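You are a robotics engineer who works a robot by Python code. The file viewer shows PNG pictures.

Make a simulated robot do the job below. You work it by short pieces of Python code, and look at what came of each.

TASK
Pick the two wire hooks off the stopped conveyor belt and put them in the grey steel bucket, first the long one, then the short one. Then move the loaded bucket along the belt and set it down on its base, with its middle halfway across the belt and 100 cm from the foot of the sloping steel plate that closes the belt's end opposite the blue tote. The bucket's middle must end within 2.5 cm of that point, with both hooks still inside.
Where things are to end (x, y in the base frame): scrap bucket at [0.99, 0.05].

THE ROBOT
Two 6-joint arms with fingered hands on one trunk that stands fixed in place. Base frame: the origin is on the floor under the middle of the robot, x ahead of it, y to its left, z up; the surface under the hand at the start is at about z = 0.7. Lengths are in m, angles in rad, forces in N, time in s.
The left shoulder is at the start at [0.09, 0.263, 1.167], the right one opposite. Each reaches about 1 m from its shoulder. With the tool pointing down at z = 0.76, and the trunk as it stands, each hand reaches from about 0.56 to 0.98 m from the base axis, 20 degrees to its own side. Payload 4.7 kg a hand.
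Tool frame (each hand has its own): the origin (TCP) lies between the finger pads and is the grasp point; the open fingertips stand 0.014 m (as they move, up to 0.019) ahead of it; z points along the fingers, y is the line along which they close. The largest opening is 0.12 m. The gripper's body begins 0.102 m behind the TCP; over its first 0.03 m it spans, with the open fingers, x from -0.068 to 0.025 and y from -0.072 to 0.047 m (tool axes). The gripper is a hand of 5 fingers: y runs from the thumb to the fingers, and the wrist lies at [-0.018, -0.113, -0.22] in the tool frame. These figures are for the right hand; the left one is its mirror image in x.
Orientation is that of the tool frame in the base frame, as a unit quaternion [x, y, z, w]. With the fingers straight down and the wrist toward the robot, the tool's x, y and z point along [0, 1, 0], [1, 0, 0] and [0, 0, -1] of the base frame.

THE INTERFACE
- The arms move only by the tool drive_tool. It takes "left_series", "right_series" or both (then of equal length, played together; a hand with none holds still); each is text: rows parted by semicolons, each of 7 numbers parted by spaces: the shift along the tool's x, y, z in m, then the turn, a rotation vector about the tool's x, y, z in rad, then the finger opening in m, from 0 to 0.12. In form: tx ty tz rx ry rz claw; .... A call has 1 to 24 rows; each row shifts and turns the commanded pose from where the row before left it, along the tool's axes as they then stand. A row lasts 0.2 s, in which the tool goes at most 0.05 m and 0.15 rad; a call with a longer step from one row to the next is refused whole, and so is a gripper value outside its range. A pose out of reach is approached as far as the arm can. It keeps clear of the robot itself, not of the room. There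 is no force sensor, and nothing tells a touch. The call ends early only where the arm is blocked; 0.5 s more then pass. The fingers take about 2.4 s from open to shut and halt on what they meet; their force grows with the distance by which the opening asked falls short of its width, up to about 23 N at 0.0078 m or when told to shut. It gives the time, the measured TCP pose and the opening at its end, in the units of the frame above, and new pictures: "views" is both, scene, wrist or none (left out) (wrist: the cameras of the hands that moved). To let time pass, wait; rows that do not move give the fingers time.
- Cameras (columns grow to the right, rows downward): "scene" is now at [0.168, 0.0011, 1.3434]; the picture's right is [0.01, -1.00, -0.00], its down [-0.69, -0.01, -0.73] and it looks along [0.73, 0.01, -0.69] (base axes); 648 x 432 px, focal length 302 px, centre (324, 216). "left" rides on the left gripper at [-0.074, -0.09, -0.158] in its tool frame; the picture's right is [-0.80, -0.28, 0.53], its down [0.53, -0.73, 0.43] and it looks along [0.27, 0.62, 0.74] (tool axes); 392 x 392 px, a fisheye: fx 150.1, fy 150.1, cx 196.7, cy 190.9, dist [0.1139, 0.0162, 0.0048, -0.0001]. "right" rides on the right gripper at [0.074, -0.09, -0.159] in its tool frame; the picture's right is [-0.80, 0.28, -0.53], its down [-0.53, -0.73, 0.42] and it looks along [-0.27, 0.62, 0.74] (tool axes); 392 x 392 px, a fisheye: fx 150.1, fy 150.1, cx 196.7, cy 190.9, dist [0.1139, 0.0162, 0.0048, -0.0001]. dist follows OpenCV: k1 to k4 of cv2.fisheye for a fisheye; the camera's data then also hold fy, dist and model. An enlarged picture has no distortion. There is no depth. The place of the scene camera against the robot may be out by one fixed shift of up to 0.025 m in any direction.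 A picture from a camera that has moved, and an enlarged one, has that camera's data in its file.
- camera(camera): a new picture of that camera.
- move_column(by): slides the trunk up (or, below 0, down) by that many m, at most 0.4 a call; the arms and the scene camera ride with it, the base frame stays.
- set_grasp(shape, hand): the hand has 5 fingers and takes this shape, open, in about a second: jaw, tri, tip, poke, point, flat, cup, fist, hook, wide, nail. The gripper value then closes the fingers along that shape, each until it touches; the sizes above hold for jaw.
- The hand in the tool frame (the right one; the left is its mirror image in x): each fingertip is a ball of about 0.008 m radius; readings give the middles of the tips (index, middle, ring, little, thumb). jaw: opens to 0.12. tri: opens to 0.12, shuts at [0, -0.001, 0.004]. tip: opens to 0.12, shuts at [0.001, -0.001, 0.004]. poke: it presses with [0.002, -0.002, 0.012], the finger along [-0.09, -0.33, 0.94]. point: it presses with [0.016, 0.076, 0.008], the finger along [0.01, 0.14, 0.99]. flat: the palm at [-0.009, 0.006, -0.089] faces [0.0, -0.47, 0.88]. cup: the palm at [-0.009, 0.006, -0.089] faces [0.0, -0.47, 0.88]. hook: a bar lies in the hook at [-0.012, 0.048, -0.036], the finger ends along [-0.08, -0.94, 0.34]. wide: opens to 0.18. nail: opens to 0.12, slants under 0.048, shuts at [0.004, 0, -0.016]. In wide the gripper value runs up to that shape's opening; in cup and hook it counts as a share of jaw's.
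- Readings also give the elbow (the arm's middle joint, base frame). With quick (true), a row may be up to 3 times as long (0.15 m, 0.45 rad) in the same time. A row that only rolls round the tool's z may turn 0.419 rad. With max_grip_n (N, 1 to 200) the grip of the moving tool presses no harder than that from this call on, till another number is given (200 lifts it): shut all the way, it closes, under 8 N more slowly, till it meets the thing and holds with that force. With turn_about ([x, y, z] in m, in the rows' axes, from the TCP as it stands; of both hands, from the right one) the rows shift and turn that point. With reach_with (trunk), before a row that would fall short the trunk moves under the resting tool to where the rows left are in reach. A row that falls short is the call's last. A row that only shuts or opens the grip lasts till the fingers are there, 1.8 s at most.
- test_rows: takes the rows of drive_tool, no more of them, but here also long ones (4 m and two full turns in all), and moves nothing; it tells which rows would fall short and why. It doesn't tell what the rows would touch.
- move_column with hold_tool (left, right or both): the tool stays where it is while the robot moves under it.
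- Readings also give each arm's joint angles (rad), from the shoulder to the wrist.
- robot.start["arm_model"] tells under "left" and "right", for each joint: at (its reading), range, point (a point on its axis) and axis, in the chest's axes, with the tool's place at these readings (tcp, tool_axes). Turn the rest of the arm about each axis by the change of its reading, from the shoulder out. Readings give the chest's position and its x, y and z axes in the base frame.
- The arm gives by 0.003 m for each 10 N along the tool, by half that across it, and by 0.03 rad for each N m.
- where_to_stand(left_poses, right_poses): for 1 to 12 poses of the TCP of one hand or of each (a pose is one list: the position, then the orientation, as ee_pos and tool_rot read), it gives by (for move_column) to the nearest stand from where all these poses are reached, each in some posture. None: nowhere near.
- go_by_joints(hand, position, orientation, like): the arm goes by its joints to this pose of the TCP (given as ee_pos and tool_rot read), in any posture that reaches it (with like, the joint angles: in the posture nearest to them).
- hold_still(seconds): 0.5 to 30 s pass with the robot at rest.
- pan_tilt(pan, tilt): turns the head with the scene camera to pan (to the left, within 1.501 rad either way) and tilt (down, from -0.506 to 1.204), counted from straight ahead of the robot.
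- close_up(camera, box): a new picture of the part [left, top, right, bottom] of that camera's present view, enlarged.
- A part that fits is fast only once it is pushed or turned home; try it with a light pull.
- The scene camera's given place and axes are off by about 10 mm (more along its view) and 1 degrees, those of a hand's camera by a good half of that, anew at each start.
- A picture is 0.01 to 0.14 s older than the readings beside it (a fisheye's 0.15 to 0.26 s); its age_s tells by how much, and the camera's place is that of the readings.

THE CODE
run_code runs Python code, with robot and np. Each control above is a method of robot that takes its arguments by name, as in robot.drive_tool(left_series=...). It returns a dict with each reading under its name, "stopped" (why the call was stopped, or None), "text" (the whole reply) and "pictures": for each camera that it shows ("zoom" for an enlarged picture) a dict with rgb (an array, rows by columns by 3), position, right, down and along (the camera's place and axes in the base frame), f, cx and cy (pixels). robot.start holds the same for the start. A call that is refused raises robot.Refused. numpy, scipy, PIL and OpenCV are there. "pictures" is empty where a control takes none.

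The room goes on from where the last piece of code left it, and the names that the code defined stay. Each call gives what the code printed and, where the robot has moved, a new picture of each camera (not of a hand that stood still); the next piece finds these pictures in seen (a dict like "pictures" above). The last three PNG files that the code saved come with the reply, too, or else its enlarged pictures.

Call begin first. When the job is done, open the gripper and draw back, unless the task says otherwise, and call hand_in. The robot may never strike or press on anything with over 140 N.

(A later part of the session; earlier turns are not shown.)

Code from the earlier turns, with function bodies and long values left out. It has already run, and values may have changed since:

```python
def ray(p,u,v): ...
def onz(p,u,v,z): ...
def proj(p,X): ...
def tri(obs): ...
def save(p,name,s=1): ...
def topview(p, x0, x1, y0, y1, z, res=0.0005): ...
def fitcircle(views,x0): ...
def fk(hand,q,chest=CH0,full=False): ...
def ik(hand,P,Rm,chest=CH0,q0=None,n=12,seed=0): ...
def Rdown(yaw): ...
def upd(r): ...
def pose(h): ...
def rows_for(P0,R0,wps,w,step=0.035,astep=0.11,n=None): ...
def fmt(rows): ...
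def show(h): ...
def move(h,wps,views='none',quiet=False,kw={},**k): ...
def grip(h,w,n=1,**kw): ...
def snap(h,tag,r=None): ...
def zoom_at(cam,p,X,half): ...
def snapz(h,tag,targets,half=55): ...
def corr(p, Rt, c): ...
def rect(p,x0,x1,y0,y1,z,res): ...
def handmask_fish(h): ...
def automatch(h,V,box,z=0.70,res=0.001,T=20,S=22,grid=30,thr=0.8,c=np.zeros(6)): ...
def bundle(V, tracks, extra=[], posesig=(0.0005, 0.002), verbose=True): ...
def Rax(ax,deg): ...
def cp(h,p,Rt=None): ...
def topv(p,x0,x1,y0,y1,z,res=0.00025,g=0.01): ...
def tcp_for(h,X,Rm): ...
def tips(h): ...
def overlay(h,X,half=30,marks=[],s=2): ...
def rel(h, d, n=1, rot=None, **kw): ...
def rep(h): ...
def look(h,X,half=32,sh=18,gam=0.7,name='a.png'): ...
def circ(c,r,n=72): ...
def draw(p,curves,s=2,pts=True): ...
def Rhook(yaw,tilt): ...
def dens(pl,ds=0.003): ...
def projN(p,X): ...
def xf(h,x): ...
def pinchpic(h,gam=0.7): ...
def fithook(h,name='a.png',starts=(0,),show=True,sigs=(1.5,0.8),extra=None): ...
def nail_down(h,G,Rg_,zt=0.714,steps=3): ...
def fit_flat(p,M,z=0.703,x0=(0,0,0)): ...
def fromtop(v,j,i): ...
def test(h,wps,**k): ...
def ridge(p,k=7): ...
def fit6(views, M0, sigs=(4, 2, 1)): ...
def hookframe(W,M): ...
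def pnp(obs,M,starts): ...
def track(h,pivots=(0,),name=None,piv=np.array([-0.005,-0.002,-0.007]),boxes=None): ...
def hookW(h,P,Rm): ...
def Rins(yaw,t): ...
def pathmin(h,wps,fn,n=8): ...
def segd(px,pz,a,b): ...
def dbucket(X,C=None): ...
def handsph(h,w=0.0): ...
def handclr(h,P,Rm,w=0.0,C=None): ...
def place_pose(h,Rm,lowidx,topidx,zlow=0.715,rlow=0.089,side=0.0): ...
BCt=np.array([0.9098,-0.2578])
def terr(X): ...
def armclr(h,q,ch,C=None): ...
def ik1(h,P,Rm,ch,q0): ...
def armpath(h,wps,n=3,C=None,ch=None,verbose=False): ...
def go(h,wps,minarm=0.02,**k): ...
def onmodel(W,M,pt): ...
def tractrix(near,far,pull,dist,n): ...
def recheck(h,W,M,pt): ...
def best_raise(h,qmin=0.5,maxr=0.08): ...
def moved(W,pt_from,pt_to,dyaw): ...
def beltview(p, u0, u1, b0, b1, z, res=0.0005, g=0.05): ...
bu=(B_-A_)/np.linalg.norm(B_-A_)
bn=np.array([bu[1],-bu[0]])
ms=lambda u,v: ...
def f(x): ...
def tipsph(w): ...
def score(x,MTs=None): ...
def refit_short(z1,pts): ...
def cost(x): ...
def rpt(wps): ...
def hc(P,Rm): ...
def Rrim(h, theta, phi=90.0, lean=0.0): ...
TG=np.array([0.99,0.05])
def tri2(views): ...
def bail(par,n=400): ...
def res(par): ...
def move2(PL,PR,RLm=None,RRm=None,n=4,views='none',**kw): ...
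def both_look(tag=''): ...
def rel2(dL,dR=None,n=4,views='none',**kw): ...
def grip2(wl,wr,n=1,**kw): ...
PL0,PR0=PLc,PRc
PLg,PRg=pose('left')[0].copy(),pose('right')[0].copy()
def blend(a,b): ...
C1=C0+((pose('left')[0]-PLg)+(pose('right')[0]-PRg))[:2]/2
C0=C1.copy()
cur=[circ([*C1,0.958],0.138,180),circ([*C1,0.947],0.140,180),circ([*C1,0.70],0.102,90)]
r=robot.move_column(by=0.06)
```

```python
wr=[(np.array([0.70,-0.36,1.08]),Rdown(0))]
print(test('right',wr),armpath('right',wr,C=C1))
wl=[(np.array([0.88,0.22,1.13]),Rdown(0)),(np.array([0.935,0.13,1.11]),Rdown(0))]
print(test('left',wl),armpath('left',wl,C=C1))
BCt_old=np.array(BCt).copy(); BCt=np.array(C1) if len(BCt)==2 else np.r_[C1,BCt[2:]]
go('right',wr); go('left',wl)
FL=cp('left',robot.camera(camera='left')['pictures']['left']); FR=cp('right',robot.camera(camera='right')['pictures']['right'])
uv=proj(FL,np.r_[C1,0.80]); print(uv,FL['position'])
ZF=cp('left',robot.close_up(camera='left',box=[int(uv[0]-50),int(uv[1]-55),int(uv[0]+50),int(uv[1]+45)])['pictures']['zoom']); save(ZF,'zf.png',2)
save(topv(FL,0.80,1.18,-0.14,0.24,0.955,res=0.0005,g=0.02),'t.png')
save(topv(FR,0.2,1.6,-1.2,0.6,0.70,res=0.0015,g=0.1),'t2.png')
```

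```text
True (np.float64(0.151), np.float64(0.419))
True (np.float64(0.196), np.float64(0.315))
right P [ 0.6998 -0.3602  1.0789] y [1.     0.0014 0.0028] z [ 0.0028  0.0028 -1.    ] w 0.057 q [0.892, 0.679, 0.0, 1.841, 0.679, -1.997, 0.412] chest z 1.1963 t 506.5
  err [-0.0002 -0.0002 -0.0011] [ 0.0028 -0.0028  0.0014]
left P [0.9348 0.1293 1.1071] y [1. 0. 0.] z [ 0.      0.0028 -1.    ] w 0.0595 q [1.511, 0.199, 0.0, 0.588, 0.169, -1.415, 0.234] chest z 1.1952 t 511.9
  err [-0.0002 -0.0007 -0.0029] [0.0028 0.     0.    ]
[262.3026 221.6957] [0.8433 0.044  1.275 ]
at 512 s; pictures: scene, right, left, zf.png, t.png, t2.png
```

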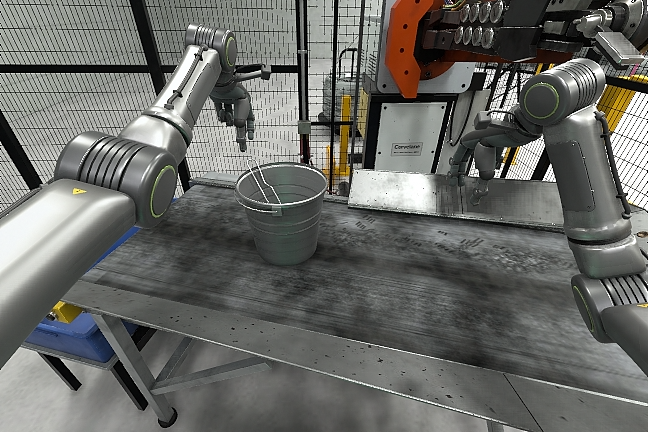

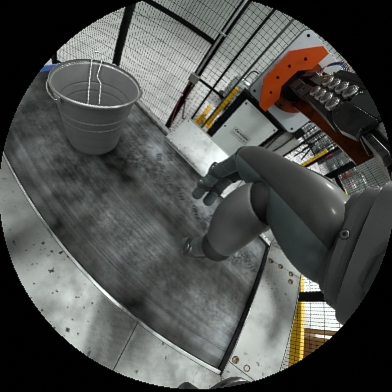

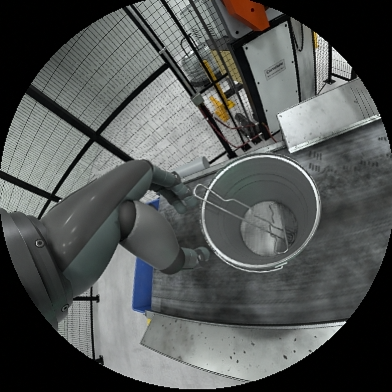

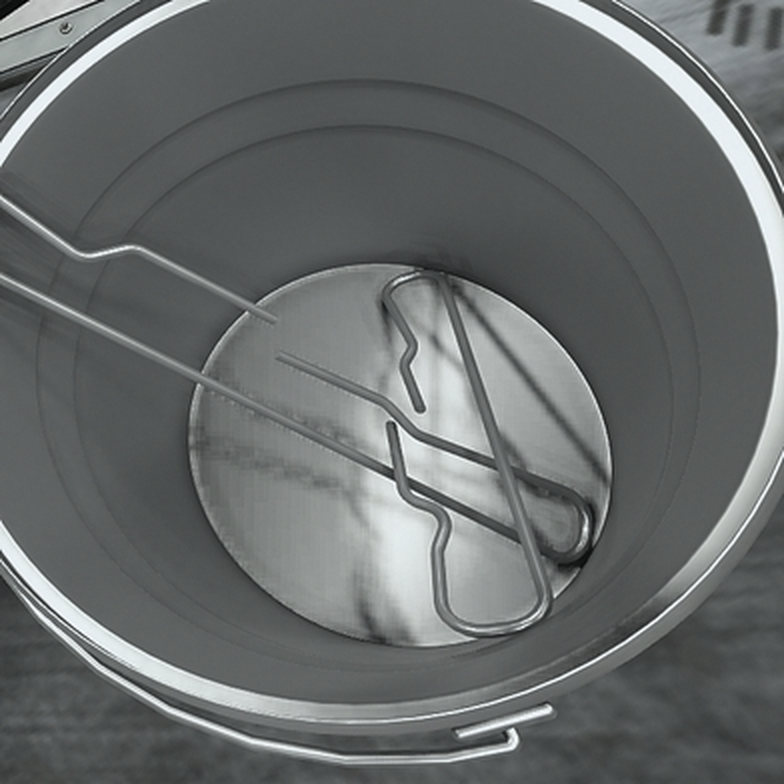

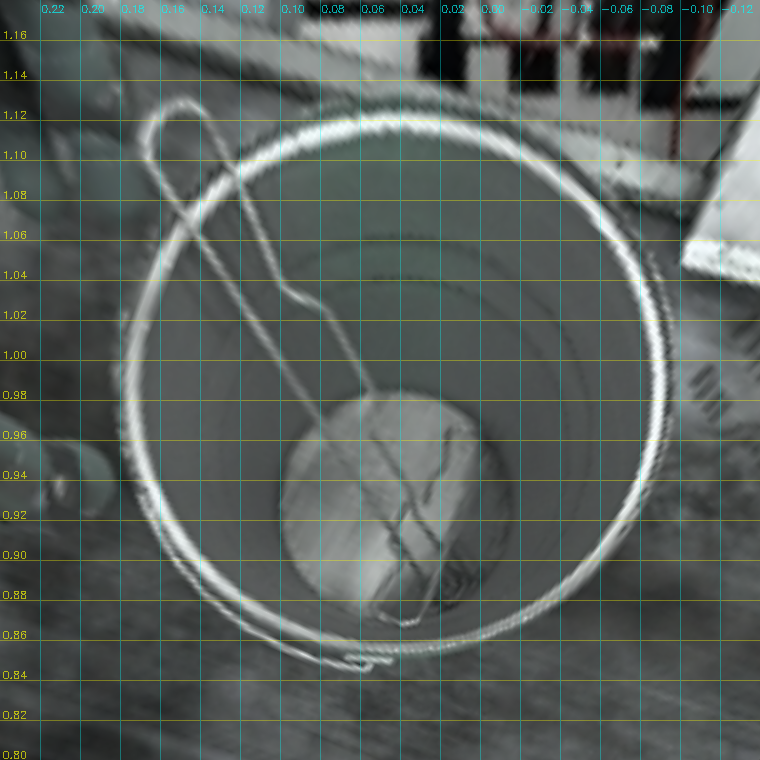

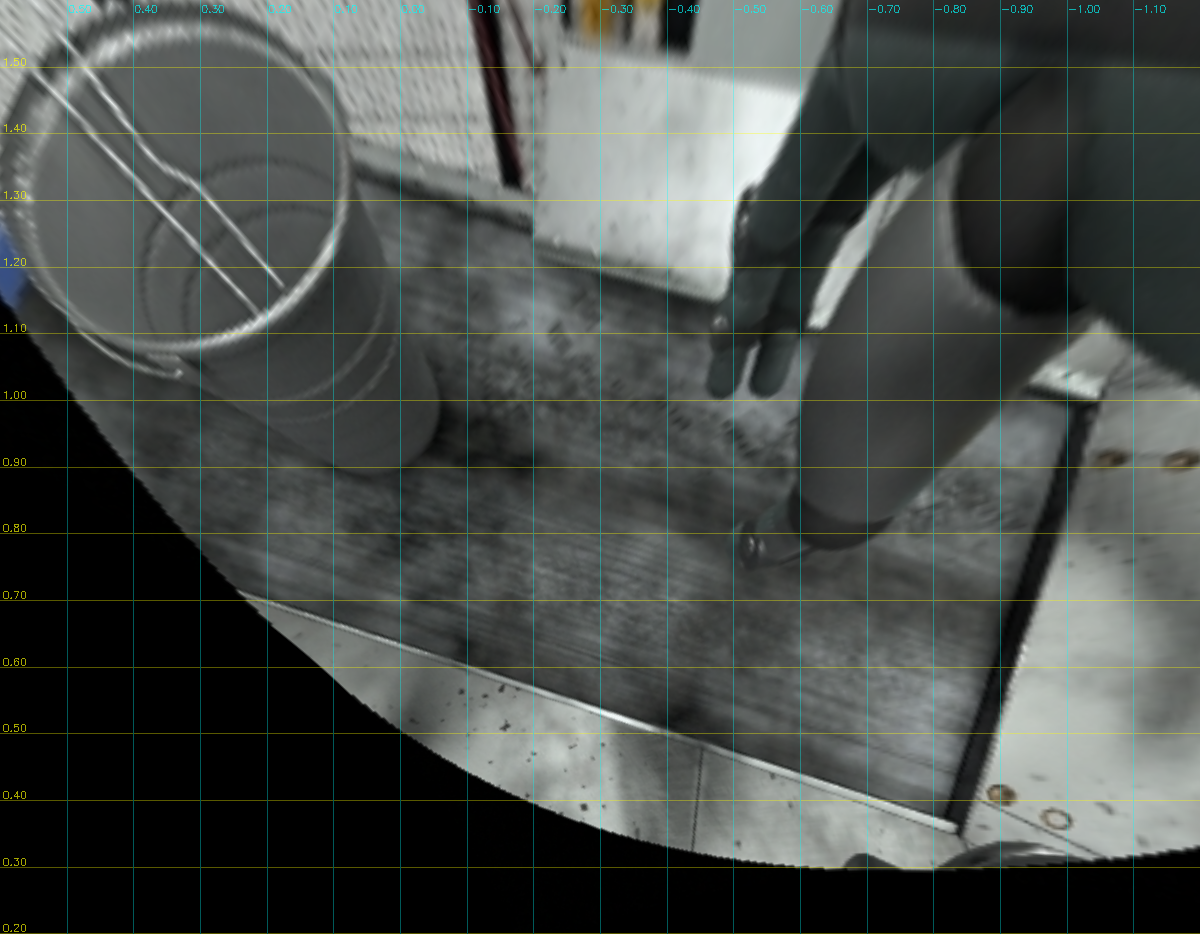

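```python
go('left',[(np.array([0.72,0.36,1.09]),Rdown(0))])
r=grip2(0.11,0.11,n=1)
r=robot.hold_still(seconds=2.0); upd(r)
FL2=cp('left',robot.camera(camera='left')['pictures']['left']); FR2=cp('right',robot.camera(camera='right')['pictures']['right'])
cur=[circ([0.99,0.05,0.958],0.138,60),circ([0.99,0.05,0.70],0.102,40)]
save(np.hstack([draw(FL2,cur,2),draw(FR2,cur,2)]),'ov.png')
SF=robot.camera(camera='scene')['pictures']['scene']; save(SF,'s.png',2)
# distance from the end plate's foot and place across the belt
n0=np.array([0.372,-0.815]); f0=np.array([0.995,-1.005]); m=(n0+f0)/2
u=np.array([-(f0-n0)[1],(f0-n0)[0]]); u/=np.linalg.norm(u)
for c in (C1,np.array([0.9905,0.043])):
    print('along',(c-m)@bu[:2],'across',(c-m)@bn[:2],'off stated point',np.linalg.norm(c-TG))
```

```text
left P [0.7208 0.361  1.0915] y [ 1.      0.     -0.0014] z [-0.0014  0.0014 -1.    ] w 0.0595 q [0.944, 0.667, 0.0, 1.752, 0.649, -1.983, 0.363] chest z 1.1961 t 515.3
  err [0.0008 0.001  0.0015] [0.0014 0.0014 0.    ]
left P [0.7206 0.3608 1.0914] w 0.1086 tips y [ 0.0646  0.0629 -0.0651] r [0.3663 0.3841 0.4591] z [1.0872 1.0866 1.0874]
right P [ 0.6992 -0.3586  1.0791] w 0.1115 tips y [ 0.0626  0.0629 -0.0643] r [0.4582 0.4752 0.5405] z [1.0745 1.0742 1.0747]
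along 1.005624024780842 across -0.012013774743221113 off stated point 0.0027313000567495372
along 1.0011660992334956 across -0.011155346054093528 off stated point 0.00701783442380911
at 519 s; pictures: scene, right, left, ov.png, s.png
```

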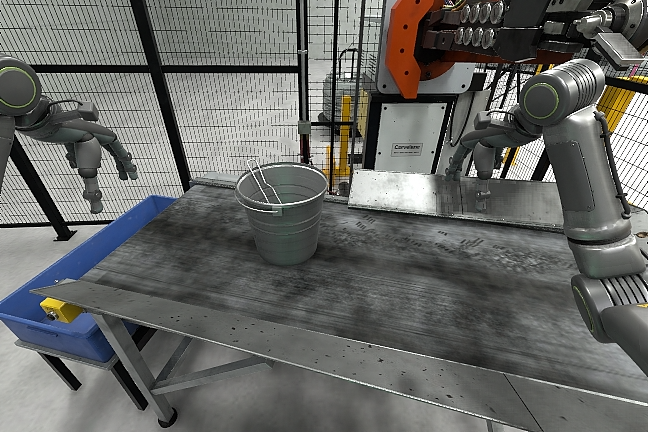

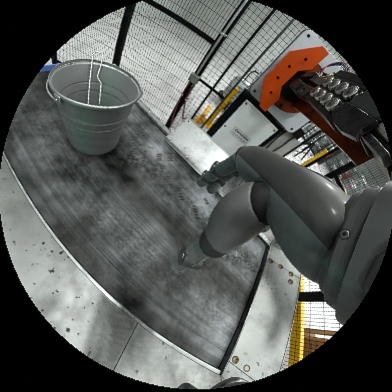

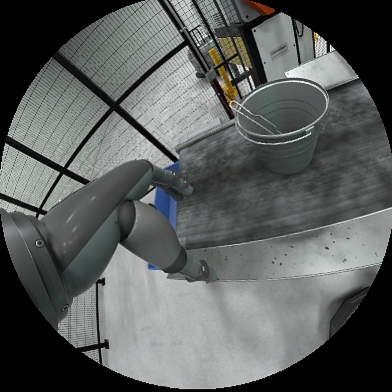

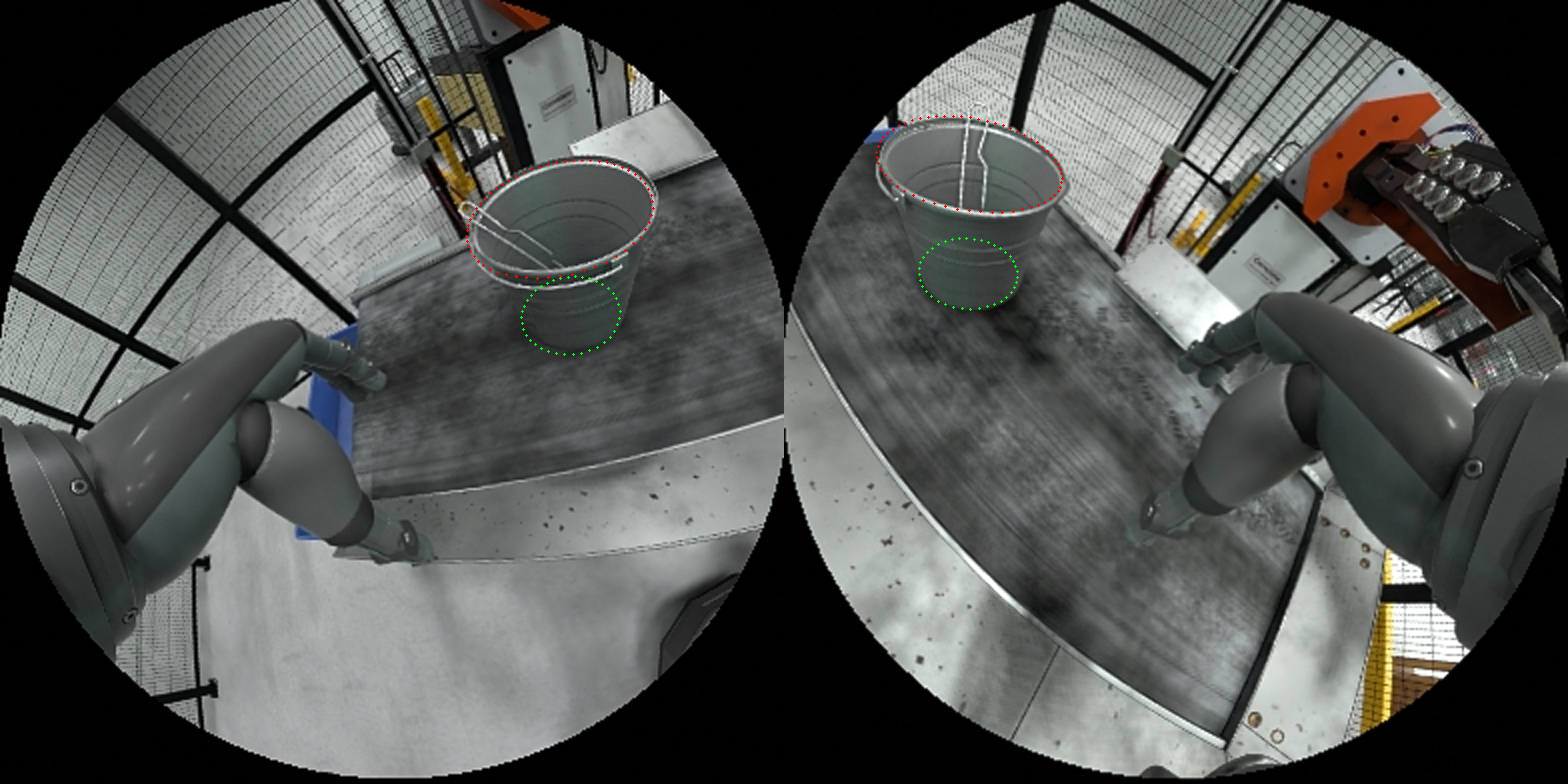

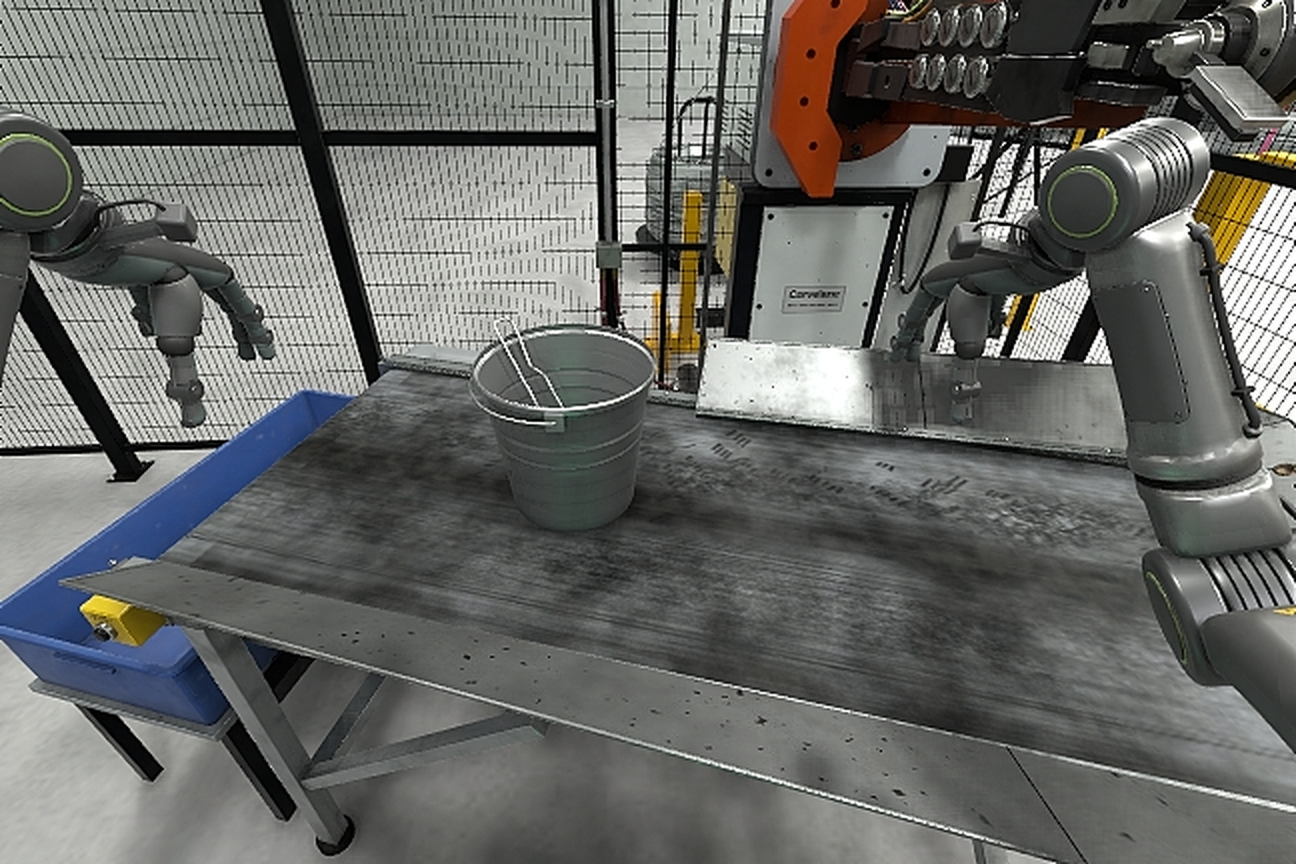

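Request:
hand_in()

```text
Handed in.
```

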